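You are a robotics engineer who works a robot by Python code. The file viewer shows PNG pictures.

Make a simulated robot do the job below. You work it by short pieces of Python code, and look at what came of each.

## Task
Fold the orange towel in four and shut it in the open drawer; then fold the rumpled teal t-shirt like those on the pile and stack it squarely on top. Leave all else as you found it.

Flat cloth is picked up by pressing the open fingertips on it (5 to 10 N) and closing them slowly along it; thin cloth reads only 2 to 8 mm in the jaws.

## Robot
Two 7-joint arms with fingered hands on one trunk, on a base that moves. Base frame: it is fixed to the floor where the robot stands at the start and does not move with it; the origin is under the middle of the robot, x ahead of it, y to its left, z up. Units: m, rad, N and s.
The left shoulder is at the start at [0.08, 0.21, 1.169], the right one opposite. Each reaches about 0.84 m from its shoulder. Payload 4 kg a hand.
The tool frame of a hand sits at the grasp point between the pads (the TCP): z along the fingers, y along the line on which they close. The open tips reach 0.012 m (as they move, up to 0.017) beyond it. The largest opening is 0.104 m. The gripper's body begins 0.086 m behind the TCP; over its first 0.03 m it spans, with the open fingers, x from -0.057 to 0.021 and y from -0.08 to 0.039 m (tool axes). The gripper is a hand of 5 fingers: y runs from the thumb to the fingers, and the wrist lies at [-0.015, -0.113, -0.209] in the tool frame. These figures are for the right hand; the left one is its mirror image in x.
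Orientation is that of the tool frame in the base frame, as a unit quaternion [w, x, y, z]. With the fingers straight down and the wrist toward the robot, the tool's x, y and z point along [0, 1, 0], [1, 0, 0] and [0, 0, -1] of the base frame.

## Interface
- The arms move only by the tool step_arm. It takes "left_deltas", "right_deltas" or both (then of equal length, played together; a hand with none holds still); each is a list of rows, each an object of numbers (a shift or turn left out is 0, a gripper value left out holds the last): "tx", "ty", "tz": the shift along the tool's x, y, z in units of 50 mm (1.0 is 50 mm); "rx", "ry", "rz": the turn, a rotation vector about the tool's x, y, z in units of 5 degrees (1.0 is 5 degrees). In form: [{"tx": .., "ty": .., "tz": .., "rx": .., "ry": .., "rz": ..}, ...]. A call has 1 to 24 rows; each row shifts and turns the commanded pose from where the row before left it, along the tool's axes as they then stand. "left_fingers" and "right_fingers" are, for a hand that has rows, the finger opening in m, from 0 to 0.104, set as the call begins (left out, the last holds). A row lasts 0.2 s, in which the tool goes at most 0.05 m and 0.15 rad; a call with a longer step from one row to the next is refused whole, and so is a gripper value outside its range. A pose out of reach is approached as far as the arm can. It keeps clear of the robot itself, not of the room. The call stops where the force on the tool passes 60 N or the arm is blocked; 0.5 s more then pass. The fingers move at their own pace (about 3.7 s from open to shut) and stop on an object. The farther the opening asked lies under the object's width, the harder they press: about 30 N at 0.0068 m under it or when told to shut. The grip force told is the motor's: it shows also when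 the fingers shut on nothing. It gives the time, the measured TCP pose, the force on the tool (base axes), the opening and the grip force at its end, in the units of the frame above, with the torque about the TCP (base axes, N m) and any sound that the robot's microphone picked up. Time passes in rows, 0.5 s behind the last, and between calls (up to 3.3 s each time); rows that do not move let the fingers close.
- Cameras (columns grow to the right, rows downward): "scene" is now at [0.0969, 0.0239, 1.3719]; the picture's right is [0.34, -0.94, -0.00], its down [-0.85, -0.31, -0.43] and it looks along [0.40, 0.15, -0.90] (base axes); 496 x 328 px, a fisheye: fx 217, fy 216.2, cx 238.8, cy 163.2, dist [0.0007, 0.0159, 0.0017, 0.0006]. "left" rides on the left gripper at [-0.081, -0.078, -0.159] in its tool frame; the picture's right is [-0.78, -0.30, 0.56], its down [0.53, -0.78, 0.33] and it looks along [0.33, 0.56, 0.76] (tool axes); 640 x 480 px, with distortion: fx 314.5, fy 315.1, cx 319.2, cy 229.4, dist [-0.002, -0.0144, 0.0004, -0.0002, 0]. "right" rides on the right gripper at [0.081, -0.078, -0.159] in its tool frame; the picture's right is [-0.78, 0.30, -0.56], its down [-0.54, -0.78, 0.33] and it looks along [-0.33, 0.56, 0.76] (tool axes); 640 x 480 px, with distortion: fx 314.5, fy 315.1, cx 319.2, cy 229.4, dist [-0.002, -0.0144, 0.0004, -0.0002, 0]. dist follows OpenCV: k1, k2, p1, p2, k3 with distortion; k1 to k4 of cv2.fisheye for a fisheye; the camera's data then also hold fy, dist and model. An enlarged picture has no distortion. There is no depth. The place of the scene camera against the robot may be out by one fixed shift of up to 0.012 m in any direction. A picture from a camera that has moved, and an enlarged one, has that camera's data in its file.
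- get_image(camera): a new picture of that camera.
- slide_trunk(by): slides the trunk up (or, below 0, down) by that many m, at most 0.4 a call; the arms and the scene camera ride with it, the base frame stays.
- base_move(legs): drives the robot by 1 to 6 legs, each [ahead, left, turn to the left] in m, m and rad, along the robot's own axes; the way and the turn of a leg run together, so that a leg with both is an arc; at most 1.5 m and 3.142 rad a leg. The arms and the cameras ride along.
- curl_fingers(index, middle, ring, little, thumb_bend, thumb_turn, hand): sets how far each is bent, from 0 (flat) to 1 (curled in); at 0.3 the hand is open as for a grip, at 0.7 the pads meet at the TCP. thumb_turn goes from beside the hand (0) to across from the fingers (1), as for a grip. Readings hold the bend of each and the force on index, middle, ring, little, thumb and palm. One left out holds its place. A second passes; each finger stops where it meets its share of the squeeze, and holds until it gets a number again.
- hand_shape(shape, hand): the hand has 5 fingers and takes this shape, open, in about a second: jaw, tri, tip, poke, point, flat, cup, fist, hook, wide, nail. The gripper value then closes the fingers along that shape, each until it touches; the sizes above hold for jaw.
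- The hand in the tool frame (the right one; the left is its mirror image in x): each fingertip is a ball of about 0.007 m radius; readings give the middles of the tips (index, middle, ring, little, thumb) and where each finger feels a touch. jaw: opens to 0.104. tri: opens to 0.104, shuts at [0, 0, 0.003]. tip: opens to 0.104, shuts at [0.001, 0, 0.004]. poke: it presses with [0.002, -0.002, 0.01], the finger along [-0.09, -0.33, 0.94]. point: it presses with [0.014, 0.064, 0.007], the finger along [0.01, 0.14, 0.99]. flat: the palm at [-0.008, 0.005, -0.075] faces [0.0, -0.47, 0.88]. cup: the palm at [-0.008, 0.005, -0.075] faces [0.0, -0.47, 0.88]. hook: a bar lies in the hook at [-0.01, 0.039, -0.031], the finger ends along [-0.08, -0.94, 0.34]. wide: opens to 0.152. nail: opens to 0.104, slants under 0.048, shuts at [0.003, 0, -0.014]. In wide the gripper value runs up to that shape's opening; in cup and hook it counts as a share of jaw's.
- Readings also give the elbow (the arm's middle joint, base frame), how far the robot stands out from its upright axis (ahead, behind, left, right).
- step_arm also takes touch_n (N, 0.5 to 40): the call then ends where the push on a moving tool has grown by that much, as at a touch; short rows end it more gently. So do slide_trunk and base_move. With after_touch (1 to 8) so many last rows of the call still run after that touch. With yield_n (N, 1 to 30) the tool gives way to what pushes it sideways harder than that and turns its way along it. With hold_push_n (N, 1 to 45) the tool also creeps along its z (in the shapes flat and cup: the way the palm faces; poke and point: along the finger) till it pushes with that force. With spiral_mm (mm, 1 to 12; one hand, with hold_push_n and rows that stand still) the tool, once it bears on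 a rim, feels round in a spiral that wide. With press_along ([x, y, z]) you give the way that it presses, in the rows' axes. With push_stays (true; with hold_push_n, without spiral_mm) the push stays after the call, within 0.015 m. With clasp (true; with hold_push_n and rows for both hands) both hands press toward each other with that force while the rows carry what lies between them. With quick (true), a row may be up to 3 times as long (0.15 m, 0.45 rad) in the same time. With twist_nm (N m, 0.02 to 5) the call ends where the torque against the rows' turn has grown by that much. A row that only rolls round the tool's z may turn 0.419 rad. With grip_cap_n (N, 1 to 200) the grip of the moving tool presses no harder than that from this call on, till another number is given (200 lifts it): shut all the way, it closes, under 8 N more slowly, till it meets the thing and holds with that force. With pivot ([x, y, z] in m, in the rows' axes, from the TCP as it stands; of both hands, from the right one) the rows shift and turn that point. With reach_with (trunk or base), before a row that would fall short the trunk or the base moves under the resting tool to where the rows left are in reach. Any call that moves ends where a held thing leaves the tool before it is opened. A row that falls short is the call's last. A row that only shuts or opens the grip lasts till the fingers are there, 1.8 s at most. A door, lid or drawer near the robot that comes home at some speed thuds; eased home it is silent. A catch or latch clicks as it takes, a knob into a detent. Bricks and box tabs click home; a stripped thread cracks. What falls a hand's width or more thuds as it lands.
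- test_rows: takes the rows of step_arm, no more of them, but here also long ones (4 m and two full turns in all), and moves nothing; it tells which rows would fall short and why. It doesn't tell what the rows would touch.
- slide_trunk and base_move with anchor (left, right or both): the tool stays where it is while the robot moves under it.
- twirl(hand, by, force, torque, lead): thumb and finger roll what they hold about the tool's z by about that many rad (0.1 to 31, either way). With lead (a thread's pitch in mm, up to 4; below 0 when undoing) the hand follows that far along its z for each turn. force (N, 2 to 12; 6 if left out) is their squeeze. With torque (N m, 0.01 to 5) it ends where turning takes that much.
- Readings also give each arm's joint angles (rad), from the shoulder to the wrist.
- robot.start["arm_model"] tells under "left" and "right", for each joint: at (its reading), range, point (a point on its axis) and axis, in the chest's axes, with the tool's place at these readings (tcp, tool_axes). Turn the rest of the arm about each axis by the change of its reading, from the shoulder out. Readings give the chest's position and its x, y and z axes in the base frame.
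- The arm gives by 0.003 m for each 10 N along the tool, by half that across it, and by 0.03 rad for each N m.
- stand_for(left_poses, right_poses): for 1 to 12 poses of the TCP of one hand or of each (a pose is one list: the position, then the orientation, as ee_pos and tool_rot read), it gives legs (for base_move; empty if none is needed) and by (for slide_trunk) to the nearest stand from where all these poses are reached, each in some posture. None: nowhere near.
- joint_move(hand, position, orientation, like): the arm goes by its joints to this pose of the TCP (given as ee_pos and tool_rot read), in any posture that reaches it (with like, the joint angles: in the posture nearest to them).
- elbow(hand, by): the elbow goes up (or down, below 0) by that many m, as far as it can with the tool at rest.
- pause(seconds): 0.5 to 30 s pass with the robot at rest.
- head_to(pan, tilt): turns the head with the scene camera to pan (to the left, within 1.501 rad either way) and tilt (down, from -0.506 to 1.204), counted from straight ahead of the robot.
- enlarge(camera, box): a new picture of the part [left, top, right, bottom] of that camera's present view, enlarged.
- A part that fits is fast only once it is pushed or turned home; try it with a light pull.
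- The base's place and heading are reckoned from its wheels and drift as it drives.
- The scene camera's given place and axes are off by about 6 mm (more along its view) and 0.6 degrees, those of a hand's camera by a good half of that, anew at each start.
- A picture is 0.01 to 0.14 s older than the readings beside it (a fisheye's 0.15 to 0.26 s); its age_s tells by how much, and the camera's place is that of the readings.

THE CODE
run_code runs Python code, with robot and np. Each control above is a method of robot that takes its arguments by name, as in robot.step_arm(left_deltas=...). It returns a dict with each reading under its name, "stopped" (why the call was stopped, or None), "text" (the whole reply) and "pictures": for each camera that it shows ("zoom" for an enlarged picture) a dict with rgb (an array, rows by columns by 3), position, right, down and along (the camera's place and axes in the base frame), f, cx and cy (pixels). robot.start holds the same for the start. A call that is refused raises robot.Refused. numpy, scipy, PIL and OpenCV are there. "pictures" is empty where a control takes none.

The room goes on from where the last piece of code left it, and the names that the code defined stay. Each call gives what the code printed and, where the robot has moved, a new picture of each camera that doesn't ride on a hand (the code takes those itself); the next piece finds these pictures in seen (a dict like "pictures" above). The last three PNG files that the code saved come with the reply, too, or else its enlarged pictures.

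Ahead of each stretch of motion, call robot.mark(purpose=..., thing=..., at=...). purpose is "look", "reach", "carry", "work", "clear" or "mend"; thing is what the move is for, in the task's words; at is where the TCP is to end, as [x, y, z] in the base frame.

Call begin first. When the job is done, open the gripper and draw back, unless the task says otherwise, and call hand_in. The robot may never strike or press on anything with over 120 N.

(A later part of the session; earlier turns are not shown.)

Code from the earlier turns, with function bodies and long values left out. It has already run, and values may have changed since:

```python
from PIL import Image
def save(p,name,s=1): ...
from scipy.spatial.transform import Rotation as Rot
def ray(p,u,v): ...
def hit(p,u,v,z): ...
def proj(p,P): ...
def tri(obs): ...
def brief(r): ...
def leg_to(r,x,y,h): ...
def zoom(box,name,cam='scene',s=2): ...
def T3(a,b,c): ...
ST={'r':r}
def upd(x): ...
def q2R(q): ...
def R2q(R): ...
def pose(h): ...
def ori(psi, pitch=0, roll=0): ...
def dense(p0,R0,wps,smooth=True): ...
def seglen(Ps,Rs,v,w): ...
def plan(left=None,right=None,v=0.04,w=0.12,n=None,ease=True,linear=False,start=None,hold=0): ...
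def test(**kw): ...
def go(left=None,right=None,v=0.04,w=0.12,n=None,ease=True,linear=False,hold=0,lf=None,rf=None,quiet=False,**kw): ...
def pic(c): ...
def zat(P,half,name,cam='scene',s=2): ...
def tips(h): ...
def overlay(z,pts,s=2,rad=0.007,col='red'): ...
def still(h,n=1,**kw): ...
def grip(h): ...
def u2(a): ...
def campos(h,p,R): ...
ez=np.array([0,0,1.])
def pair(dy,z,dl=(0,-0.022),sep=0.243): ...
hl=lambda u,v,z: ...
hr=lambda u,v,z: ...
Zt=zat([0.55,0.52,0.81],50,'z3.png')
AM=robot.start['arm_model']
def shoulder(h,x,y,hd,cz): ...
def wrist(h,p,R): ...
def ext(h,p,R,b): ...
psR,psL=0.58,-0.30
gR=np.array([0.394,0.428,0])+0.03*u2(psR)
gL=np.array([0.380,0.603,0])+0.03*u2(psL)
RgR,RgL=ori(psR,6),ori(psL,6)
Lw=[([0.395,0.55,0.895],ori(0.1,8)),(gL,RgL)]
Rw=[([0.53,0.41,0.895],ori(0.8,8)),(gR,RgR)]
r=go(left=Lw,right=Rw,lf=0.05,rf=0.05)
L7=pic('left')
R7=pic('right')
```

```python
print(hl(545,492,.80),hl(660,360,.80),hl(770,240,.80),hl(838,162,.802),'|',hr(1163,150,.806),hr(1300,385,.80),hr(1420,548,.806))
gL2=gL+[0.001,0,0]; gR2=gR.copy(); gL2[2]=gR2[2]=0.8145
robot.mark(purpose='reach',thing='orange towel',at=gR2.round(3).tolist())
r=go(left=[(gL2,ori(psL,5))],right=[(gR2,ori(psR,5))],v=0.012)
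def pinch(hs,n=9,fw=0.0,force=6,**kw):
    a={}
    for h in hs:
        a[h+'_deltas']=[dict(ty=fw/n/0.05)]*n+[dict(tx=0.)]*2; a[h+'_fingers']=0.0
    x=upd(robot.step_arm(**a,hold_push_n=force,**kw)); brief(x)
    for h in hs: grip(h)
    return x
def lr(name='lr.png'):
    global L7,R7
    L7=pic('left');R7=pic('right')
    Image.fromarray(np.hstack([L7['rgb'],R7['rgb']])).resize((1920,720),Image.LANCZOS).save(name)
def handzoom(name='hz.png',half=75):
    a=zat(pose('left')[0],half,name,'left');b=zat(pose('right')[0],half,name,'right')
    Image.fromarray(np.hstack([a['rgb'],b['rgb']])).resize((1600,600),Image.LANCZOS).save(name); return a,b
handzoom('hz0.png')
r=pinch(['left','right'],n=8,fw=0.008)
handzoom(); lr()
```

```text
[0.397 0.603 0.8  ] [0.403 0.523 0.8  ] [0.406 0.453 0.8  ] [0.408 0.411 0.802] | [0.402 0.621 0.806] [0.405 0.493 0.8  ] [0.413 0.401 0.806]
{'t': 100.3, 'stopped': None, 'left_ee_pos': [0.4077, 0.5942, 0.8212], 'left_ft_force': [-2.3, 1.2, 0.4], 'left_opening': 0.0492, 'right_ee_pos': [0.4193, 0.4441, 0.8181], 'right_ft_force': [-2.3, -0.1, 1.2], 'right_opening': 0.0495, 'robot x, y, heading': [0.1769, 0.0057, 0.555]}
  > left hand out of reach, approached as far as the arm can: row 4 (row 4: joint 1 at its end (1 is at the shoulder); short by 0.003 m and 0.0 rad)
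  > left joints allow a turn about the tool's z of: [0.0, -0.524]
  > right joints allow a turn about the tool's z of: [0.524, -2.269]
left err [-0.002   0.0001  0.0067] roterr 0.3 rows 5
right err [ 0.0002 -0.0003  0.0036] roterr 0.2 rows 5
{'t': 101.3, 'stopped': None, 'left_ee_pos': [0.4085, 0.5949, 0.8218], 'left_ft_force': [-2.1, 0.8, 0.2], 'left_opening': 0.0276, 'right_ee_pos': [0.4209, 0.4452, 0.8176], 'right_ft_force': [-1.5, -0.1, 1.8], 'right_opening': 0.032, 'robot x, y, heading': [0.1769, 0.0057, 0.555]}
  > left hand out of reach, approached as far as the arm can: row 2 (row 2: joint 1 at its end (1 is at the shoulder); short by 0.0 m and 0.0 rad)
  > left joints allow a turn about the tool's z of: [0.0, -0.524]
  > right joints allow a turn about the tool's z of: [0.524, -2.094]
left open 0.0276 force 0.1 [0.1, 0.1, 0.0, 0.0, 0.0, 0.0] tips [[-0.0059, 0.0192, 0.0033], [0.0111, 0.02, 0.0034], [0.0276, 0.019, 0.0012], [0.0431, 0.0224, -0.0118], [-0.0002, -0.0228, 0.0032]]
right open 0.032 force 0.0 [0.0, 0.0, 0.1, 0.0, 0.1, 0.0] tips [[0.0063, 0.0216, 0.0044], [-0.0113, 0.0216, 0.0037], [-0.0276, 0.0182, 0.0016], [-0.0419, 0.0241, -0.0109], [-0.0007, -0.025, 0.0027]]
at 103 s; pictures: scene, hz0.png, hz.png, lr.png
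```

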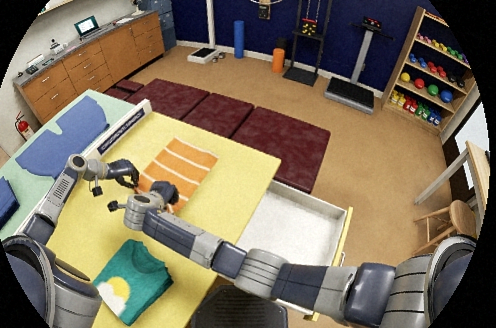

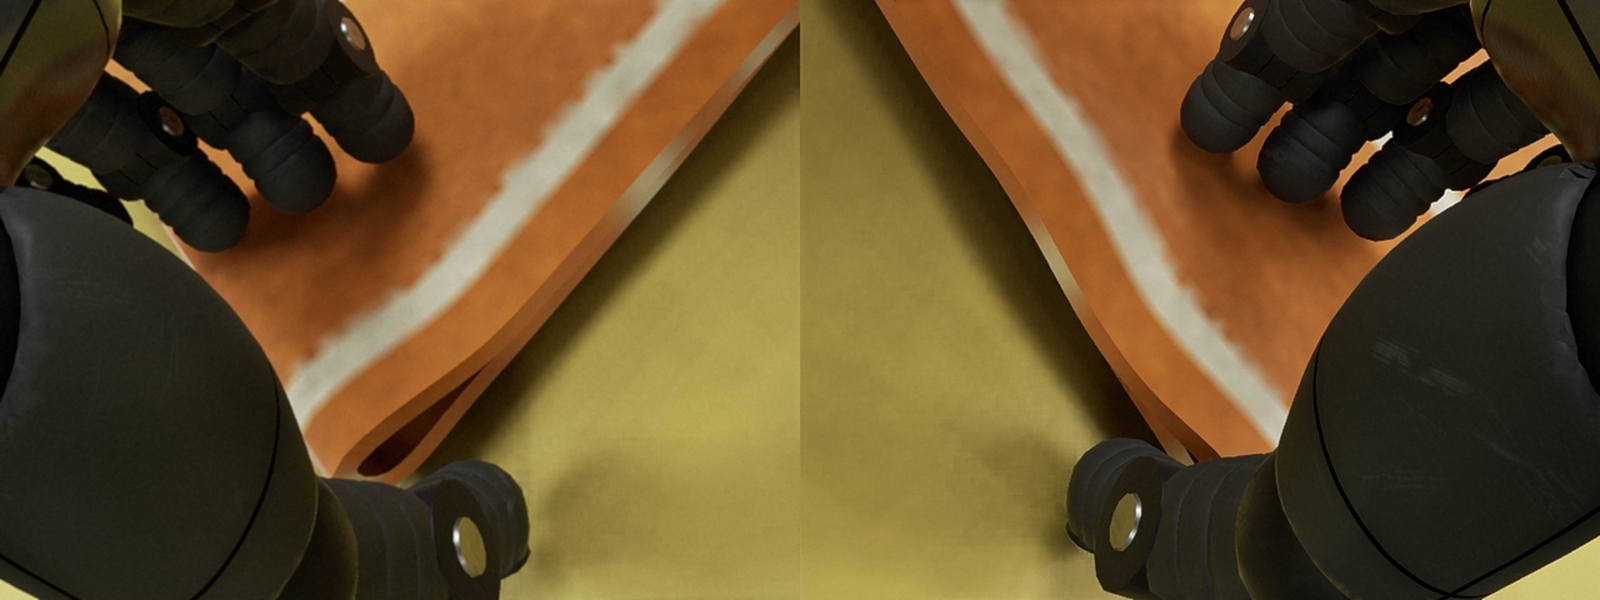

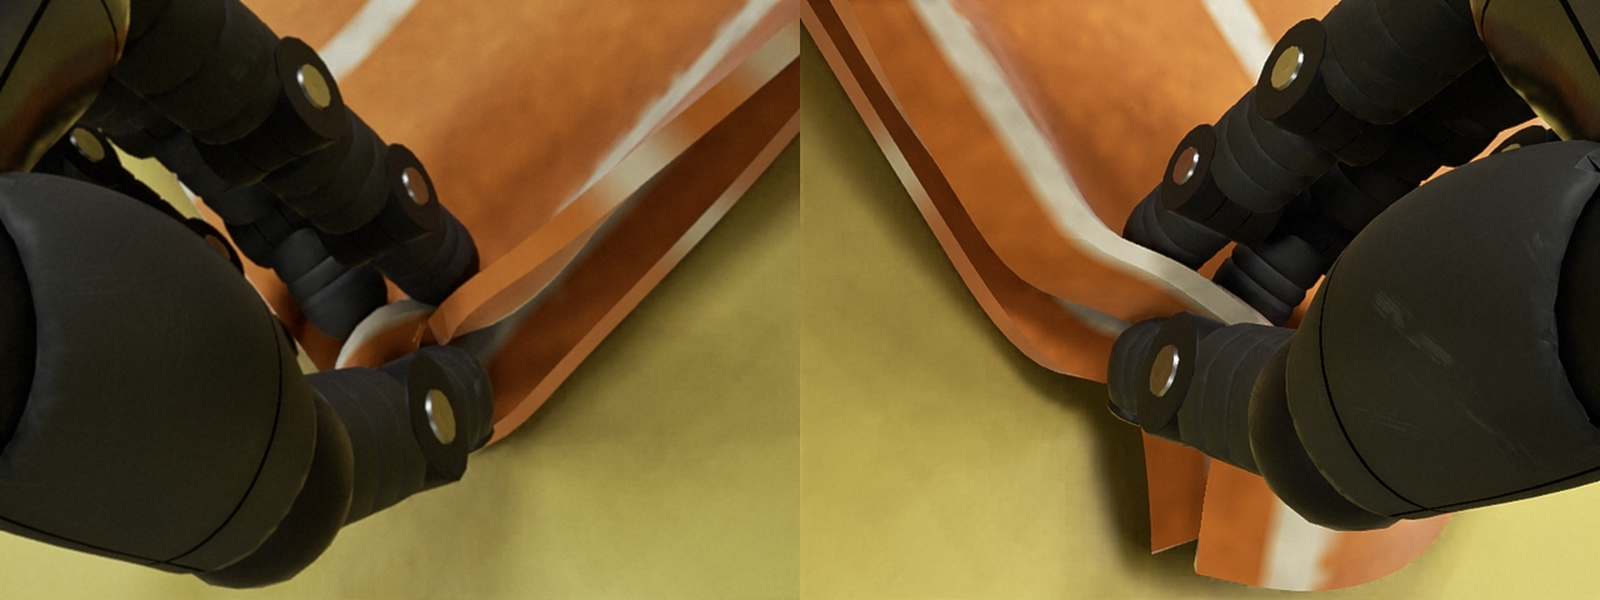

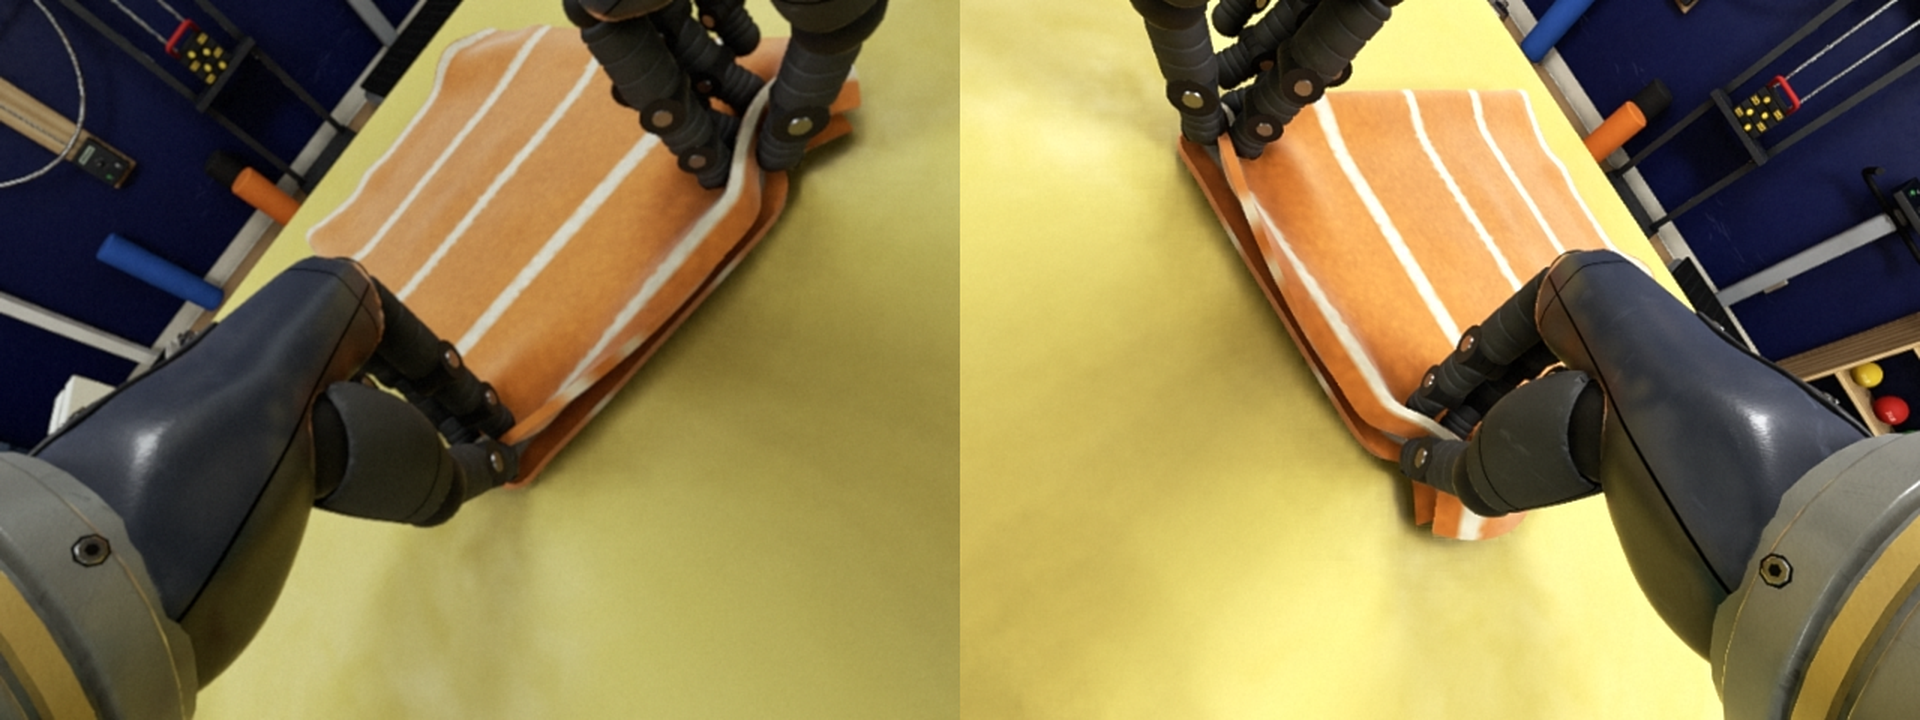

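```python
r=upd(robot.get_image(camera='scene')); print(r['text'])
a=zat(pose('right')[0],45,'z1.png','right',1.4)
a=zat(pose('right')[0],40,'z2.png','left',1.4)
pl,Rl=pose('left');pr,Rr=pose('right')
ex=u2(0.06)
def arcw(p,ds,oris): return [(p+d*ex+dz*ez,o) for (d,dz),o in zip(ds,oris)]
ds=[(0.015,0.04),(0.06,0.09),(0.135,0.11),(0.21,0.08),(0.25,0.04)]
Lw=arcw(pl,ds,[ori(-0.25,6),ori(-0.2,8),ori(-0.15,12),ori(-0.1,15),ori(-0.08,17)])
Rw=arcw(pr+[0,0,0.003],ds,[ori(0.58,6),ori(0.58,8),ori(0.58,12),ori(0.58,15),ori(0.58,17)])
t=test(left=Lw,right=Rw,v=0.025)
```

```text
taken
15 rows: left hand would fall short: row 4, 5, 6, 7, 8, 9, 10, 11, 12, 13, 14, 15 (row 4: joint 1, 2 at its end (1 is at the shoulder); short by 0.027 m and 0.017 rad; another posture of the arm reaches the last pose; with reach_with the robot looks for a place from which the rows are in reach)
left fingertips at the last pose, as now bent (base frame): [[0.662, 0.602, 0.858], [0.663, 0.618, 0.858], [0.662, 0.636, 0.861], [0.662, 0.65, 0.873], [0.649, 0.608, 0.854]]
right fingertips at the last pose, as now bent (base frame): [[0.672, 0.469, 0.857], [0.681, 0.454, 0.857], [0.686, 0.437, 0.86], [0.692, 0.423, 0.873], [0.661, 0.454, 0.853]]
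at 103 s; pictures: scene, z1.png, z2.png
```

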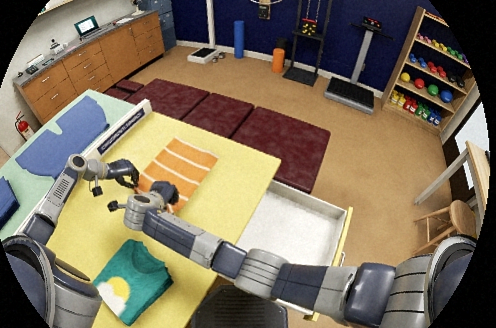

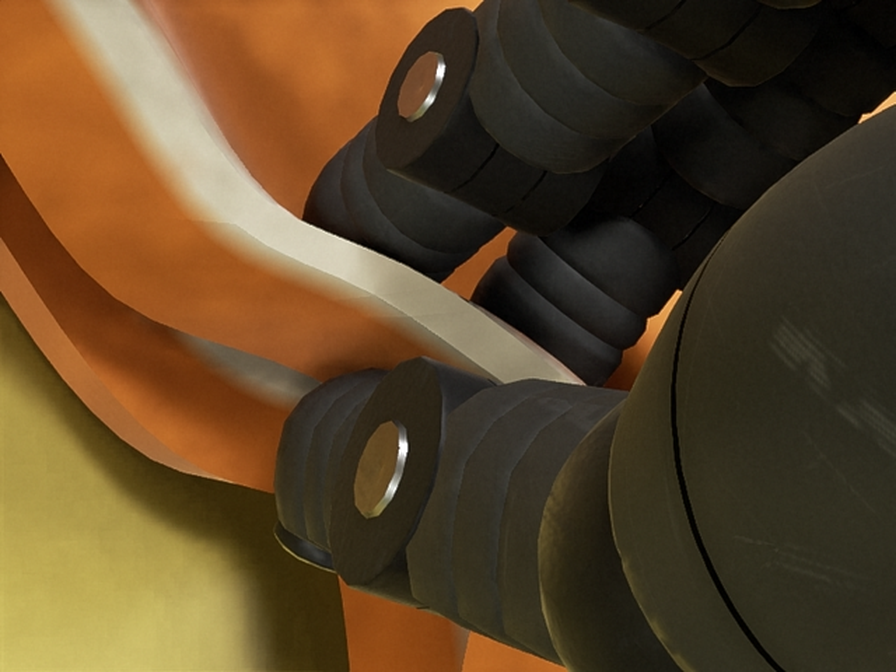

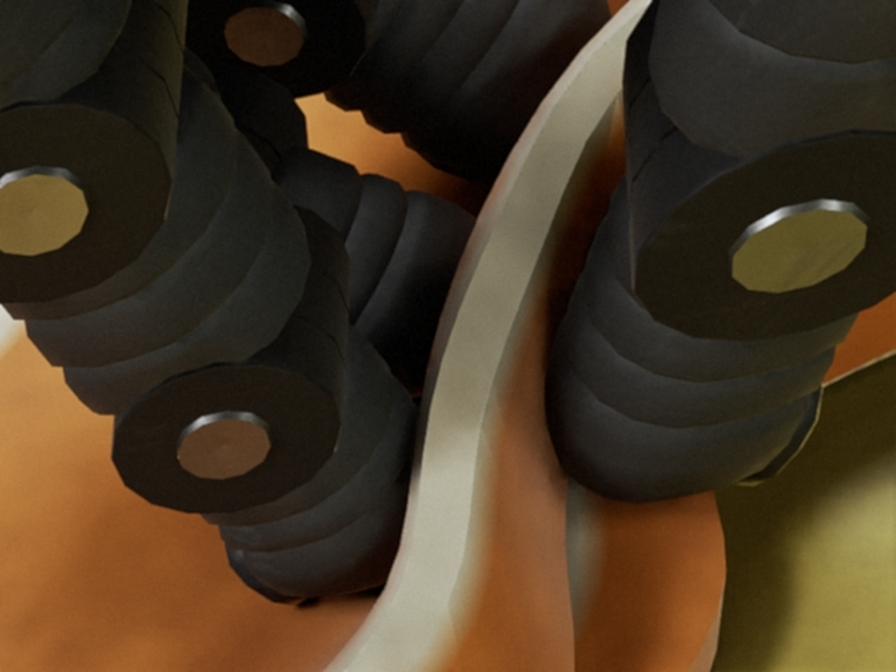

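```python
r=ST['r']; print(r['left_joint angles'],r['left_elbow'],r['right_joint angles'],r['right_elbow'],r['chest position'],r['chest axes'])
def fk(h,q,full=False):
    m=AM[h]; T=np.eye(4); pts=[];axs=[]
    for i in range(7):
        a=np.array(m['axis'][i]);a/=np.linalg.norm(a);p=np.array(m['point'][i])
        pts.append(T[:3,:3]@p+T[:3,3]); axs.append(T[:3,:3]@a)
        R=Rot.from_rotvec(a*(q[i]-m['at'][i])).as_matrix(); M=np.eye(4);M[:3,:3]=R;M[:3,3]=p-R@p; T=T@M
    P=T[:3,:3]@np.array(m['tcp'])+T[:3,3]; R=T[:3,:3]@Rot.from_matrix(np.array(m['tool_axes']).T).as_matrix()
    return (P,R,np.array(pts),np.array(axs)) if full else (P,R)
def chest(b=None):
    if b is None: x=ST['r']; return np.array(x['chest position']),np.array(x['chest axes']).T
    return np.array([b[0],b[1],b[3]]),Rot.from_euler('z',b[2]).as_matrix()
cp,cR=chest()
for h in('left','right'):
    P_,R_,pts,_=fk(h,r[h+'_joint angles'],True); print(h,(cp+cR@P_).round(4),r[h+'_ee_pos'],(cp+cR@pts[3]).round(3))
def jac(h,q):
    P_,R_,pts,axs=fk(h,q,True); return P_,R_,pts,np.vstack([np.cross(axs,P_-pts).T,axs.T])
def ik(h,p,R,q0,b=None,it=60):
    cp,cR=chest(b); p=cR.T@(np.array(p)-cp); R=cR.T@R; q=np.array(q0,float)
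    for i in range(it):
        P_,R_,pts,J=jac(h,q); e=np.r_[p-P_,Rot.from_matrix(R@R_.T).as_rotvec()]
        if np.linalg.norm(e)<1e-5: break
        dq=J.T@np.linalg.solve(J@J.T+1e-4*np.eye(6),e); q+=dq*min(1,0.4/np.abs(dq).max())
    return q,np.linalg.norm(e),cp+cR@pts[3]
def margin(h,q):
    rg=np.array(AM[h]['range']); return np.minimum(q-rg[:,0],rg[:,1]-q)
def nullscan(h,p,R,q0,b=None,n=14,step=0.25):
    out=[]
    for sg in(-1,1):
        q,e,el=ik(h,p,R,q0,b); prev=None; lst=[]
        for i in range(n):
            J=jac(h,q)[3]; nv=np.linalg.svd(J)[2][-1]
            if prev is None: nv=nv*np.sign(nv[2])*sg
            elif nv@prev<0: nv=-nv
            prev=nv; q,e,el=ik(h,p,R,q+step*nv,b); lst.append((q.copy(),e,el))
        out=lst[::-1]+[ik(h,p,R,q0,b)] if sg<0 else out+lst
    return out
for q,e,el in nullscan('left',pl,Rl,r['left_joint angles']): print(q.round(2),round(e,3),el.round(3),margin('left',q).min().round(2))
```

```text
[-1.852, -1.075, 1.548, 1.11, 1.847, -0.995, -1.265] [0.045, 0.474, 1.082] [-1.023, 0.763, -0.164, 0.827, -0.567, -1.281, 1.216] [0.358, 0.061, 0.994] [0.178, 0.0081, 1.2244] [[0.8506, 0.5258, -0.0022], [-0.5258, 0.8506, -0.0021], [0.0007, 0.003, 1.0]]
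left [0.4076 0.5937 0.823 ] [0.4085, 0.5949, 0.8218] [0.044 0.476 1.081]
right [0.4191 0.4446 0.8187] [0.4209, 0.4452, 0.8176] [0.357 0.063 0.994]
[-2.56 -1.69 -0.15  1.1   4.36 -0.96 -2.38] 0.0 [0.261 0.495 1.278] -1.5
[-2.47 -1.69 -0.    1.1   4.2  -0.88 -2.34] 0.0 [0.235 0.505 1.28 ] -1.34
[-2.39 -1.69  0.14  1.1   4.03 -0.82 -2.28] 0.0 [0.21  0.513 1.278] -1.17
[-2.32 -1.67  0.27  1.1   3.85 -0.76 -2.2 ] 0.0 [0.186 0.52  1.273] -0.99
[-2.25 -1.65  0.39  1.1   3.67 -0.72 -2.12] 0.0 [0.164 0.524 1.265] -0.81
[-2.19 -1.62  0.51  1.1   3.49 -0.69 -2.02] 0.0 [0.144 0.526 1.256] -0.63
[-2.13 -1.58  0.62  1.1   3.3  -0.67 -1.92] 0.0 [0.125 0.527 1.244] -0.44
[-2.08 -1.54  0.72  1.1   3.11 -0.67 -1.82] 0.0 [0.108 0.527 1.23 ] -0.39
[-2.03 -1.5   0.83  1.1   2.92 -0.68 -1.71] 0.0 [0.093 0.525 1.215] -0.35
[-1.99 -1.45  0.93  1.1   2.73 -0.7  -1.61] 0.0 [0.079 0.522 1.198] -0.29
[-1.95 -1.39  1.04  1.1   2.55 -0.73 -1.52] 0.0 [0.066 0.517 1.178] -0.23
[-1.92 -1.32  1.16  1.1   2.36 -0.78 -1.43] 0.0 [0.056 0.51  1.157] -0.17
[-1.89 -1.24  1.28  1.1   2.18 -0.84 -1.36] 0.0 [0.049 0.501 1.133] -0.09
[-1.87 -1.16  1.41  1.1   2.01 -0.91 -1.3 ] 0.0 [0.045 0.49  1.107] -0.01
[-1.86 -1.08  1.55  1.1   1.85 -1.   -1.27] 0.0 [0.046 0.477 1.081] 0.01
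[-1.87 -0.99  1.7   1.1   1.69 -1.08 -1.25] 0.0 [0.051 0.463 1.056] 0.0
[-1.89 -0.9   1.85  1.1   1.55 -1.17 -1.24] 0.0 [0.061 0.448 1.033] -0.02
[-1.93 -0.82  2.02  1.1   1.41 -1.26 -1.25] 0.0 [0.075 0.433 1.013] -0.06
[-1.99 -0.75  2.2   1.1   1.28 -1.34 -1.27] 0.0 [0.091 0.419 0.996] -0.12
[-2.06 -0.69  2.38  1.1   1.16 -1.41 -1.3 ] 0.0 [0.109 0.406 0.984] -0.2
[-2.15 -0.65  2.56  1.1   1.05 -1.47 -1.33] 0.0 [0.128 0.395 0.975] -0.29
[-2.25 -0.62  2.75  1.1   0.94 -1.53 -1.36] 0.0 [0.147 0.385 0.968] -0.38
[-2.36 -0.6   2.94  1.1   0.84 -1.58 -1.4 ] 0.0 [0.166 0.377 0.965] -0.49
[-2.47 -0.59  3.13  1.1   0.74 -1.62 -1.45] 0.0 [0.185 0.369 0.964] -0.6
[-2.58 -0.6   3.32  1.1   0.64 -1.66 -1.49] 0.0 [0.204 0.363 0.965] -0.76
[-2.68 -0.61  3.51  1.1   0.53 -1.69 -1.55] 0.0 [0.224 0.357 0.968] -0.95
[-2.78 -0.64  3.7   1.1   0.42 -1.72 -1.61] 0.0 [0.244 0.353 0.974] -1.13
[-2.87 -0.69  3.88  1.1   0.29 -1.75 -1.67] 0.0 [0.265 0.349 0.982] -1.31
[-2.94 -0.74  4.05  1.1   0.16 -1.76 -1.74] 0.0 [0.286 0.347 0.994] -1.49
at 103 s; pictures: none, as the robot has not moved
```

```python
qL=np.array(r['left_joint angles'])
gL3=np.array([0.413,0.594,0.865]); RgL=ori(-0.30,5)
qgood,e,el=ik('left',gL3,RgL,[1.1,0.9,-1.2,1.2,1.5,-1.0,-1.2]); print(qgood.round(2),e,el.round(3))
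for q,e,el in nullscan('left',gL3,RgL,qgood,n=6): print(q.round(2),round(e,3),el.round(3),margin('left',q).min().round(2))
def jsim(h,qa,qb,n=8):
    cp,cR=chest()
    for s in np.linspace(0,1,n+1):
        P_,R_,pts,_=fk(h,qa+(qb-qa)*s,True); p=cp+cR@P_
        print('  ',round(s,2),'tcp',p.round(3),'cam',campos(h,p,cR@R_).round(2),'wr',(cp+cR@pts[5]).round(2),'el',(cp+cR@pts[3]).round(2))
print('right cam',campos('right',pr,Rr).round(3),'wrist',wrist('right',pr,Rr).round(3))
for P1,ps in (([0.16,0.55,0.98],0.9),([0.22,0.56,1.02],0.6)):
    best=min([x for x in nullscan('left',P1,ori(ps,5),ik('left',P1,ori(ps,5),qL)[0],n=20,step=0.2) if margin('left',x[0]).min()>0],key=lambda x:x[2][2])
    print(P1,best[0].round(2),best[2].round(3)); jsim('left',best[0],qgood)
```

```text
[ 1.25  0.95 -1.24  1.18  1.53 -1.24 -1.14] 1.1714936810825647e-06 [0.06  0.457 1.044]
[ 1.21  1.47 -2.05  1.18  2.5  -0.77 -1.41] 0.0 [0.059 0.518 1.203] 0.36
[ 1.24  1.4  -1.93  1.18  2.32 -0.82 -1.32] 0.0 [0.049 0.513 1.179] 0.54
[ 1.27  1.32 -1.81  1.18  2.15 -0.89 -1.25] 0.0 [0.043 0.505 1.153] 0.6
[ 1.29  1.23 -1.68  1.18  1.98 -0.97 -1.2 ] 0.0 [0.04  0.495 1.125] 0.58
[ 1.29  1.14 -1.54  1.18  1.82 -1.06 -1.17] 0.0 [0.042 0.484 1.096] 0.58
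[ 1.28  1.04 -1.4   1.18  1.67 -1.15 -1.15] 0.0 [0.049 0.471 1.069] 0.59
[ 1.25  0.95 -1.24  1.18  1.53 -1.24 -1.14] 0.0 [0.06  0.457 1.044] 0.62
[ 1.2   0.87 -1.08  1.18  1.4  -1.33 -1.15] 0.0 [0.075 0.443 1.022] 0.66
[ 1.14  0.8  -0.9   1.18  1.27 -1.42 -1.17] 0.0 [0.093 0.429 1.005] 0.59
[ 1.06  0.74 -0.73  1.18  1.16 -1.49 -1.2 ] 0.0 [0.113 0.417 0.991] 0.51
[ 0.97  0.69 -0.54  1.18  1.05 -1.56 -1.24] 0.0 [0.133 0.406 0.982] 0.45
[ 0.87  0.66 -0.36  1.18  0.94 -1.62 -1.28] 0.0 [0.153 0.396 0.975] 0.39
[ 0.76  0.64 -0.17  1.18  0.83 -1.67 -1.32] 0.0 [0.173 0.387 0.972] 0.34
right cam [0.3   0.463 0.969] wrist [0.319 0.361 1.016]
[0.16, 0.55, 0.98] [-1.23 -0.37  2.46  2.18  0.78 -1.79 -0.41] [0.054 0.276 0.938]
   0.0 tcp [0.16 0.55 0.98] cam [0.17 0.43 1.13] wr [0.07 0.46 1.18] el [0.05 0.28 0.94]
   0.12 tcp [0.232 0.501 0.909] cam [0.19 0.42 1.08] wr [0.1  0.47 1.1 ] el [0.08 0.23 0.93]
   0.25 tcp [0.331 0.458 0.891] cam [0.24 0.4  1.05] wr [0.15 0.48 1.05] el [0.12 0.21 0.92]
   0.38 tcp [0.43  0.438 0.923] cam [0.29 0.4  1.05] wr [0.22 0.49 1.03] el [0.17 0.22 0.93]
   0.5 tcp [0.507 0.437 0.978] cam [0.34 0.41 1.08] wr [0.29 0.51 1.05] el [0.2  0.26 0.93]
   0.62 tcp [0.552 0.449 1.02 ] cam [0.38 0.43 1.1 ] wr [0.34 0.54 1.09] el [0.21 0.31 0.95]
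   0.75 tcp [0.563 0.476 1.017] cam [0.39 0.46 1.1 ] wr [0.37 0.57 1.12] el [0.19 0.38 0.97]
   0.88 tcp [0.526 0.527 0.959] cam [0.37 0.5  1.07] wr [0.36 0.6  1.11] el [0.14 0.43 1.  ]
   1.0 tcp [0.413 0.594 0.865] cam [0.3  0.54 1.02] wr [0.29 0.65 1.06] el [0.06 0.46 1.04]
[0.22, 0.56, 1.02] [-1.42 -0.64  2.44  2.07  1.02 -1.79 -0.32] [0.016 0.346 0.974]
   0.0 tcp [0.22 0.56 1.02] cam [0.19 0.44 1.17] wr [0.1  0.5  1.22] el [0.02 0.35 0.97]
   0.12 tcp [0.244 0.492 0.916] cam [0.19 0.43 1.09] wr [0.11 0.51 1.11] el [0.02 0.27 0.95]
   0.25 tcp [0.315 0.418 0.869] cam [0.22 0.4  1.04] wr [0.15 0.49 1.03] el [0.06 0.22 0.93]
   0.38 tcp [0.412 0.375 0.883] cam [0.28 0.39 1.03] wr [0.22 0.48 0.99] el [0.11 0.21 0.92]
   0.5 tcp [0.499 0.369 0.935] cam [0.34 0.39 1.04] wr [0.3  0.49 1.  ] el [0.17 0.23 0.93]
   0.62 tcp [0.553 0.39  0.984] cam [0.38 0.41 1.07] wr [0.36 0.52 1.04] el [0.2  0.29 0.94]
   0.75 tcp [0.569 0.434 0.994] cam [0.4  0.44 1.08] wr [0.38 0.55 1.08] el [0.19 0.36 0.96]
   0.88 tcp [0.533 0.505 0.949] cam [0.38 0.49 1.06] wr [0.37 0.6  1.09] el [0.14 0.42 0.99]
   1.0 tcp [0.413 0.594 0.865] cam [0.3  0.54 1.02] wr [0.29 0.65 1.06] el [0.06 0.46 1.04]
at 103 s; pictures: none, as the robot has not moved
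```

```python
from scipy.optimize import minimize
Pl=np.array([0.36,0.61,0.95]); Rl1=ori(-0.1,5)
qa=ik('left',Pl,Rl1,qL)[0]; print(qa.round(2))
obst=[campos('right',pr,Rr),wrist('right',pr,Rr),pr+Rr@[0,-0.03,-0.1],pr]
cp,cR=chest()
def cost(qm,verbose=False):
    c=0
    for q0,q1 in((qa,qm),(qm,qgood)):
        prev=None
        for s in np.linspace(0,1,9):
            P_,R_,pts,_=fk('left',q0+(q1-q0)*s,True); p=cp+cR@P_; w_=cp+cR@pts[5]; cm=campos('left',p,cR@R_); el=cp+cR@pts[3]
            if prev is not None: c+=np.linalg.norm(p-prev)
            prev=p
            if not(q1 is qgood and s>0.7):
                c+=30*max(0,0.92-p[2])
                for o in obst:
                    for x,dm in((p,0.15),(w_,0.19),(cm,0.13),((w_+el)/2,0.17)): c+=20*max(0,dm-np.linalg.norm(x-o))
            c+=20*max(0,p[1]-0.75)
    c+=10*np.maximum(0,0.15-margin('left',qm)).sum()
    return c
res=minimize(cost,np.array([0.0,0,1.35,2.3,0.5,-1.75,-0.4]),method='Powell',options=dict(maxfev=3000)); qm=res.x; print(res.fun,qm.round(2))
jsim('left',qa,qm); jsim('left',qm,qgood)
```

```text
[-1.63 -1.31  1.6   1.42  1.86 -1.05 -0.9 ]
1.4670699315235183 [ 0.28  0.06  2.19  2.26  0.63 -1.86 -0.39]
   0.0 tcp [0.36 0.61 0.95] cam [0.26 0.54 1.1 ] wr [0.23 0.64 1.15] el [-0.02  0.47  1.15]
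   0.12 tcp [0.291 0.603 0.932] cam [0.2  0.53 1.09] wr [0.16 0.62 1.13] el [-0.06  0.42  1.1 ]
   0.25 tcp [0.228 0.594 0.923] cam [0.15 0.5  1.08] wr [0.09 0.59 1.12] el [-0.08  0.35  1.05]
   0.38 tcp [0.168 0.583 0.92 ] cam [0.11 0.48 1.08] wr [0.03 0.55 1.11] el [-0.07  0.28  1.01]
   0.5 tcp [0.108 0.567 0.921] cam [0.08 0.45 1.08] wr [-0.02  0.5   1.11] el [-0.04  0.23  0.98]
   0.62 tcp [0.049 0.541 0.924] cam [0.05 0.43 1.08] wr [-0.06  0.44  1.11] el [0.01 0.19 0.95]
   0.75 tcp [-0.005  0.503  0.926] cam [0.03 0.4  1.09] wr [-0.07  0.37  1.12] el [0.07 0.18 0.93]
   0.88 tcp [-0.046  0.452  0.928] cam [0.02 0.38 1.1 ] wr [-0.08  0.31  1.12] el [0.13 0.2  0.92]
   1.0 tcp [-0.067  0.394  0.929] cam [0.   0.35 1.11] wr [-0.06  0.25  1.12] el [0.17 0.24 0.93]
   0.0 tcp [-0.067  0.394  0.929] cam [0.   0.35 1.11] wr [-0.06  0.25  1.12] el [0.17 0.24 0.93]
   0.12 tcp [0.008 0.503 0.934] cam [0.04 0.4  1.1 ] wr [-0.06  0.34  1.09] el [0.18 0.26 0.93]
   0.25 tcp [0.102 0.59  0.97 ] cam [0.08 0.45 1.11] wr [-0.03  0.43  1.09] el [0.19 0.29 0.93]
   0.38 tcp [0.205 0.643 1.022] cam [0.13 0.49 1.12] wr [0.02 0.51 1.1 ] el [0.19 0.32 0.94]
   0.5 tcp [0.306 0.658 1.065] cam [0.19 0.52 1.14] wr [0.09 0.58 1.14] el [0.18 0.35 0.95]
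   0.62 tcp [0.392 0.645 1.077] cam [0.25 0.53 1.15] wr [0.17 0.61 1.16] el [0.16 0.38 0.97]
   0.75 tcp [0.45  0.621 1.044] cam [0.3  0.54 1.13] wr [0.24 0.63 1.16] el [0.13 0.41 0.99]
   0.88 tcp [0.462 0.601 0.967] cam [0.32 0.54 1.08] wr [0.29 0.64 1.13] el [0.1  0.44 1.01]
   1.0 tcp [0.413 0.594 0.865] cam [0.3  0.54 1.02] wr [0.29 0.65 1.06] el [0.06 0.46 1.04]
at 103 s; pictures: none, as the robot has not moved
```

```python
P1=np.array([0.18,0.535,0.95]); R1=ori(0.85,5)
Lw=[(pl+[-0.006,0,0.04],ori(-0.25,5)),([0.33,0.585,0.925],ori(0.15,5)),(P1,R1)]
t=test(left=Lw)
if 'every row is in reach' in t['text']:
    robot.mark(purpose='mend',thing='orange towel',at=P1.tolist())
    r=still('left',1,left_fingers=0.04)
    r=go(left=Lw,lf=0.05); print(r['left_joint angles'],r['left_elbow']); grip('right')
    lr()
```

```text
12 rows: every row is in reach
left fingertips at the last pose, as now bent (base frame): [[0.187, 0.533, 0.947], [0.175, 0.544, 0.947], [0.16, 0.554, 0.951], [0.15, 0.564, 0.963], [0.174, 0.526, 0.945]]
{'t': 104.1, 'stopped': None, 'left_ee_pos': [0.4085, 0.5947, 0.8219], 'left_ft_force': [-2.2, 1.0, 0.5], 'left_opening': 0.0412, 'right_ee_pos': [0.4207, 0.4447, 0.8184], 'right_ft_force': [-1.3, -1.4, 2.8], 'right_opening': 0.0, 'robot x, y, heading': [0.1769, 0.0057, 0.555]}
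  > left joints allow a turn about the tool's z of: [0.0, -0.524]
{'t': 107.0, 'stopped': None, 'left_ee_pos': [0.1812, 0.5353, 0.951], 'left_ft_force': [-0.4, -0.4, 0.3], 'left_opening': 0.0497, 'right_ee_pos': [0.4207, 0.4447, 0.8183], 'right_ft_force': [-1.7, -2.4, 2.3], 'right_opening': 0.0, 'robot x, y, heading': [0.1769, 0.0057, 0.555]}
  > left joints allow a turn about the tool's z of: [2.094, -1.222]
left err [0.0012 0.0003 0.001 ] roterr 0.2 rows 12
[-0.679, -0.778, 1.59, 2.199, 0.986, -1.285, -0.131] [-0.076, 0.231, 1.01]
right open 0.0 force 29.7 [0.0, 0.0, 0.0, 0.1, 0.1, 0.1] tips [[0.0061, 0.0046, 0.0049], [-0.0068, 0.0056, 0.005], [-0.028, 0.0003, 0.0013], [-0.0441, 0.0017, -0.0111], [0.0016, -0.0114, 0.0038]]
at 107 s; pictures: scene, lr.png
```

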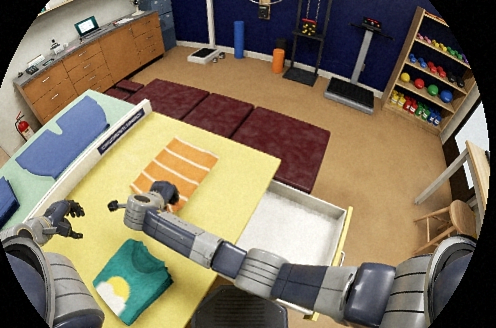

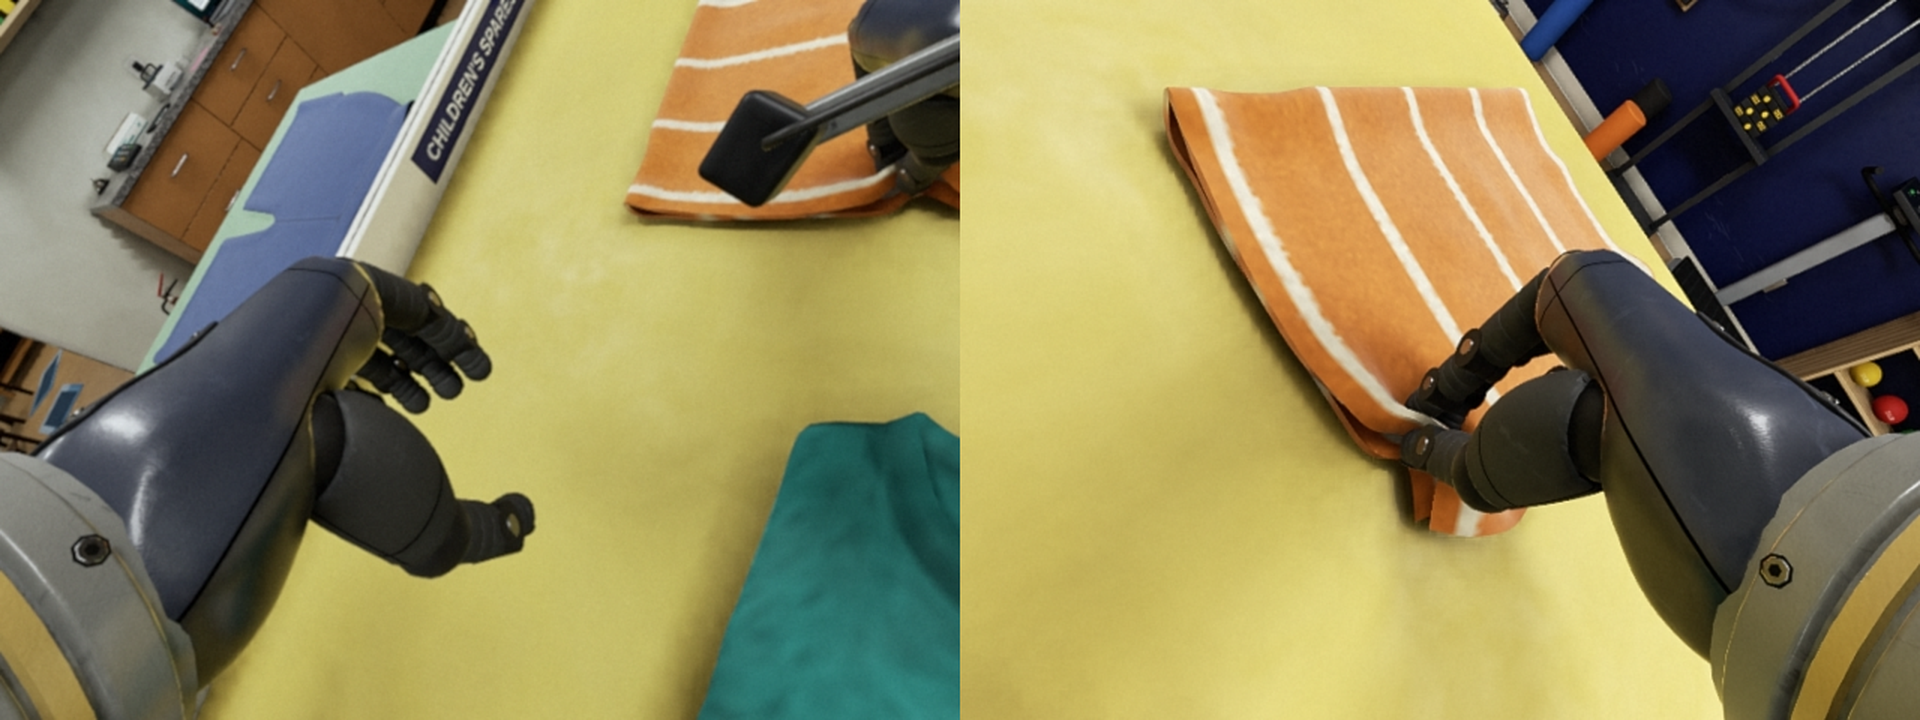

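```python
qa=np.array(r['left_joint angles'])
cands=[]
for P2,ps in (([0.20,0.56,0.96],0.85),([0.22,0.59,0.97],0.8),([0.18,0.60,0.97],1.0)):
    q0=ik('left',P2,ori(ps,5),[0.6,0.25,0.6,2.1,0.5,-1.7,-0.4])[0]
    for q,e,el in nullscan('left',P2,ori(ps,5),q0,n=3,step=0.3): print(P2,q.round(2),round(e,3),el.round(3),margin('left',q).min().round(2))
P2=np.array([0.20,0.56,0.96]); q2_=ik('left',P2,ori(0.85,5),[0.6,0.25,0.6,2.1,0.5,-1.7,-0.4])[0]
jsim('left',qa,q2_)
```

```text
[0.2, 0.56, 0.96] [ 1.24  0.25 -0.11  2.13  0.56 -1.79 -0.54] 0.0 [0.119 0.279 0.928] 0.22
[0.2, 0.56, 0.96] [ 1.04  0.25  0.11  2.13  0.52 -1.82 -0.58] 0.0 [0.134 0.281 0.928] 0.19
[0.2, 0.56, 0.96] [ 0.85  0.26  0.33  2.13  0.48 -1.84 -0.63] 0.0 [0.15  0.283 0.929] 0.17
[0.2, 0.56, 0.96] [ 0.66  0.28  0.54  2.13  0.44 -1.87 -0.68] 0.0 [0.167 0.286 0.931] 0.14
[0.2, 0.56, 0.96] [ 0.47  0.33  0.76  2.13  0.38 -1.89 -0.75] 0.0 [0.188 0.289 0.935] 0.11
[0.2, 0.56, 0.96] [ 0.31  0.39  0.96  2.13  0.3  -1.92 -0.84] 0.0 [0.214 0.295 0.942] 0.08
[0.2, 0.56, 0.96] [ 0.18  0.49  1.14  2.13  0.19 -1.95 -0.96] 0.0 [0.246 0.302 0.956] 0.06
[0.22, 0.59, 0.97] [ 1.19  0.37 -0.14  2.02  0.56 -1.78 -0.51] 0.0 [0.115 0.315 0.937] 0.23
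[0.22, 0.59, 0.97] [ 1.01  0.37  0.07  2.02  0.51 -1.81 -0.57] 0.0 [0.136 0.316 0.937] 0.19
[0.22, 0.59, 0.97] [ 0.82  0.38  0.29  2.02  0.45 -1.85 -0.63] 0.0 [0.157 0.317 0.938] 0.16
[0.22, 0.59, 0.97] [ 0.64  0.41  0.5   2.02  0.38 -1.88 -0.7 ] 0.0 [0.18  0.319 0.942] 0.13
[0.22, 0.59, 0.97] [ 0.47  0.46  0.71  2.02  0.3  -1.9  -0.79] 0.0 [0.206 0.322 0.948] 0.1
[0.22, 0.59, 0.97] [ 0.32  0.53  0.91  2.02  0.2  -1.93 -0.89] 0.0 [0.236 0.326 0.959] 0.08
[0.22, 0.59, 0.97] [ 0.21  0.64  1.08  2.02  0.08 -1.95 -1.02] 0.0 [0.269 0.331 0.977] 0.06
[0.18, 0.6, 0.97] [ 1.24  0.35 -0.1   2.04  0.48 -1.76 -0.44] 0.0 [0.113 0.309 0.935] 0.25
[0.18, 0.6, 0.97] [ 1.05  0.35  0.12  2.04  0.43 -1.78 -0.5 ] 0.0 [0.133 0.311 0.935] 0.22
[0.18, 0.6, 0.97] [ 0.86  0.37  0.33  2.04  0.37 -1.81 -0.56] 0.0 [0.154 0.314 0.937] 0.2
[0.18, 0.6, 0.97] [ 0.68  0.4   0.55  2.04  0.31 -1.84 -0.64] 0.0 [0.176 0.318 0.941] 0.17
[0.18, 0.6, 0.97] [ 0.51  0.45  0.75  2.04  0.23 -1.86 -0.72] 0.0 [0.202 0.323 0.948] 0.15
[0.18, 0.6, 0.97] [ 0.37  0.53  0.95  2.04  0.13 -1.88 -0.83] 0.0 [0.233 0.33  0.96 ] 0.13
[0.18, 0.6, 0.97] [ 0.25  0.64  1.12  2.04  0.02 -1.89 -0.97] 0.0 [0.266 0.338 0.978] 0.12
   0.0 tcp [0.181 0.534 0.952] cam [0.18 0.41 1.1 ] wr [0.08 0.45 1.15] el [-0.08  0.23  1.01]
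   0.12 tcp [0.173 0.508 0.916] cam [0.18 0.4  1.08] wr [0.08 0.44 1.12] el [-0.05  0.2   0.99]
   0.25 tcp [0.179 0.487 0.893] cam [0.18 0.39 1.06] wr [0.08 0.43 1.1 ] el [-0.01  0.18  0.96]
   0.38 tcp [0.193 0.476 0.881] cam [0.19 0.39 1.05] wr [0.09 0.42 1.09] el [0.03 0.17 0.95]
   0.5 tcp [0.209 0.476 0.881] cam [0.2  0.39 1.05] wr [0.1  0.43 1.09] el [0.07 0.17 0.94]
   0.62 tcp [0.221 0.487 0.89 ] cam [0.21 0.4  1.06] wr [0.11 0.44 1.09] el [0.11 0.18 0.93]
   0.75 tcp [0.226 0.507 0.907] cam [0.21 0.41 1.07] wr [0.11 0.45 1.11] el [0.14 0.21 0.92]
   0.88 tcp [0.219 0.533 0.931] cam [0.21 0.42 1.09] wr [0.11 0.46 1.13] el [0.16 0.25 0.92]
   1.0 tcp [0.2  0.56 0.96] cam [0.2  0.44 1.11] wr [0.1  0.47 1.16] el [0.17 0.29 0.93]
at 107 s; pictures: none, as the robot has not moved
```

```python
P2=np.array([0.15,0.58,1.0]); R2_=ori(1.0,5); q2_=ik('left',P2,R2_,[0.85,0.35,0.45,2.15,0.4,-1.8,-0.5])[0]; print(q2_.round(2),margin('left',q2_).round(2))
jsim('left',qa,q2_)
robot.mark(purpose='mend',thing='orange towel',at=P2.tolist())
r=upd(robot.joint_move(hand='left',position=P2.tolist(),orientation=R2q(R2_),like=q2_.tolist())); brief(r); print(r['left_joint angles'],r['left_elbow'])
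lr()
print(hr(1167,90,.815),hr(1170,140,.80),hr(1215,228,.80),hr(1275,320,.80))
gL=np.array([0.386,0.600,0])+0.031*u2(-0.30); gL[2]=0.85
Lw=[([0.33,0.61,0.925],ori(0.15,5)),(gL,ori(-0.3,5))]
t=test(left=Lw+[(gL-[0,0,0.04],ori(-0.3,5))])
```

```text
[ 0.91  0.45  0.42  2.11  0.41 -2.   -0.62] [0.96 1.61 2.14 0.46 2.46 0.01 2.38]
   0.0 tcp [0.181 0.534 0.952] cam [0.18 0.41 1.1 ] wr [0.08 0.45 1.15] el [-0.08  0.23  1.01]
   0.12 tcp [0.172 0.504 0.912] cam [0.18 0.4  1.08] wr [0.08 0.43 1.12] el [-0.04  0.19  0.98]
   0.25 tcp [0.181 0.481 0.889] cam [0.18 0.39 1.06] wr [0.08 0.43 1.1 ] el [0.   0.17 0.96]
   0.38 tcp [0.198 0.473 0.881] cam [0.19 0.39 1.06] wr [0.09 0.43 1.09] el [0.05 0.16 0.94]
   0.5 tcp [0.214 0.479 0.887] cam [0.2  0.4  1.06] wr [0.09 0.43 1.09] el [0.1  0.18 0.93]
   0.62 tcp [0.221 0.499 0.905] cam [0.21 0.41 1.08] wr [0.1  0.44 1.1 ] el [0.13 0.2  0.92]
   0.75 tcp [0.214 0.527 0.931] cam [0.2  0.43 1.1 ] wr [0.09 0.46 1.13] el [0.16 0.24 0.92]
   0.88 tcp [0.19  0.556 0.963] cam [0.19 0.45 1.12] wr [0.08 0.47 1.16] el [0.17 0.29 0.93]
   1.0 tcp [0.15 0.58 1.  ] cam [0.17 0.46 1.15] wr [0.07 0.48 1.2 ] el [0.15 0.34 0.95]
Traceback (most recent call last):
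  File "code47", line 5, in <module>
    r=upd(robot.joint_move(hand='left',position=P2.tolist(),orientation=R2q(R2_),like=q2_.tolist())); brief(r); print(r['left_joint angles'],r['left_elbow'])
          ~~~~~~~~~~~~~~~~^^^^^^^^^^^^^^^^^^^^^^^^^^^^^^^^^^^^^^^^^^^^^^^^^^^^^^^^^^^^^^^^^^^^^^^^^
Refused: it found no way there; nothing moved
at 107 s; pictures: scene
```

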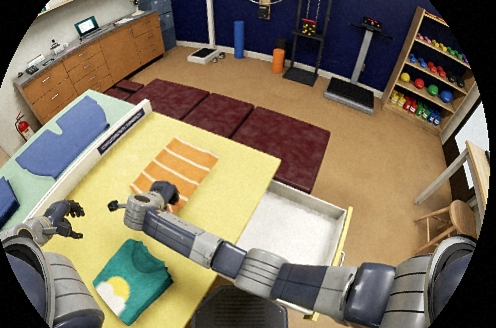

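```python
pl,Rl=pose('left')
for q,e,el in nullscan('left',pl,Rl,qa,n=12,step=0.25): print(q.round(2),round(e,3),el.round(3),margin('left',q).min().round(2))
```

```text
[-1.1  -2.03  0.87  2.2   0.23 -0.18  1.57] 0.0 [-0.1    0.351  1.368] -0.88
[-1.08 -2.    0.9   2.2   0.39 -0.19  1.38] 0.0 [-0.106  0.346  1.36 ] -0.85
[-1.05 -1.97  0.93  2.2   0.55 -0.21  1.2 ] 0.0 [-0.114  0.341  1.351] -0.82
[-1.02 -1.93  0.97  2.2   0.71 -0.24  1.01] 0.0 [-0.122  0.335  1.339] -0.78
[-0.98 -1.87  1.02  2.2   0.85 -0.29  0.83] 0.0 [-0.132  0.328  1.323] -0.72
[-0.93 -1.8   1.07  2.2   0.96 -0.36  0.66] 0.0 [-0.143  0.317  1.3  ] -0.64
[-0.88 -1.69  1.14  2.2   1.05 -0.46  0.5 ] 0.0 [-0.154  0.304  1.268] -0.54
[-0.83 -1.56  1.22  2.2   1.09 -0.58  0.37] 0.0 [-0.161  0.289  1.228] -0.41
[-0.78 -1.42  1.29  2.2   1.11 -0.72  0.25] 0.0 [-0.161  0.274  1.183] -0.26
[-0.74 -1.26  1.36  2.2   1.1  -0.86  0.15] 0.0 [-0.152  0.26   1.136] -0.11
[-0.71 -1.1   1.44  2.2   1.07 -1.01  0.06] 0.0 [-0.135  0.248  1.09 ] 0.05
[-0.69 -0.94  1.51  2.2   1.03 -1.15 -0.03] 0.0 [-0.11   0.239  1.047] 0.21
[-0.68 -0.78  1.59  2.2   0.98 -1.28 -0.13] 0.0 [-0.077  0.234  1.009] 0.37
[-0.7  -0.62  1.68  2.2   0.92 -1.41 -0.22] 0.0 [-0.04   0.232  0.978] 0.37
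[-0.75 -0.48  1.8   2.2   0.86 -1.52 -0.31] 0.0 [-0.002  0.233  0.955] 0.37
[-0.83 -0.36  1.94  2.2   0.79 -1.61 -0.39] 0.0 [0.033 0.236 0.941] 0.37
[-0.96 -0.28  2.1   2.2   0.74 -1.67 -0.46] 0.0 [0.059 0.239 0.933] 0.33
[-1.1  -0.23  2.28  2.2   0.7  -1.72 -0.51] 0.0 [0.078 0.242 0.929] 0.29
[-1.26 -0.2   2.46  2.2   0.67 -1.75 -0.54] 0.0 [0.093 0.245 0.926] 0.11
[-1.43 -0.17  2.64  2.2   0.65 -1.77 -0.57] 0.0 [0.104 0.247 0.925] -0.07
[-1.6  -0.16  2.82  2.2   0.63 -1.79 -0.6 ] 0.0 [0.113 0.249 0.925] -0.25
[-1.77 -0.16  3.    2.2   0.61 -1.8  -0.62] 0.0 [0.121 0.25  0.924] -0.43
[-1.94 -0.15  3.18  2.2   0.59 -1.82 -0.64] 0.0 [0.129 0.252 0.924] -0.61
[-2.1  -0.16  3.36  2.2   0.57 -1.83 -0.67] 0.0 [0.137 0.254 0.924] -0.79
[-2.27 -0.17  3.54  2.2   0.55 -1.85 -0.69] 0.0 [0.146 0.256 0.925] -0.98
at 107 s; pictures: none, as the robot has not moved
```

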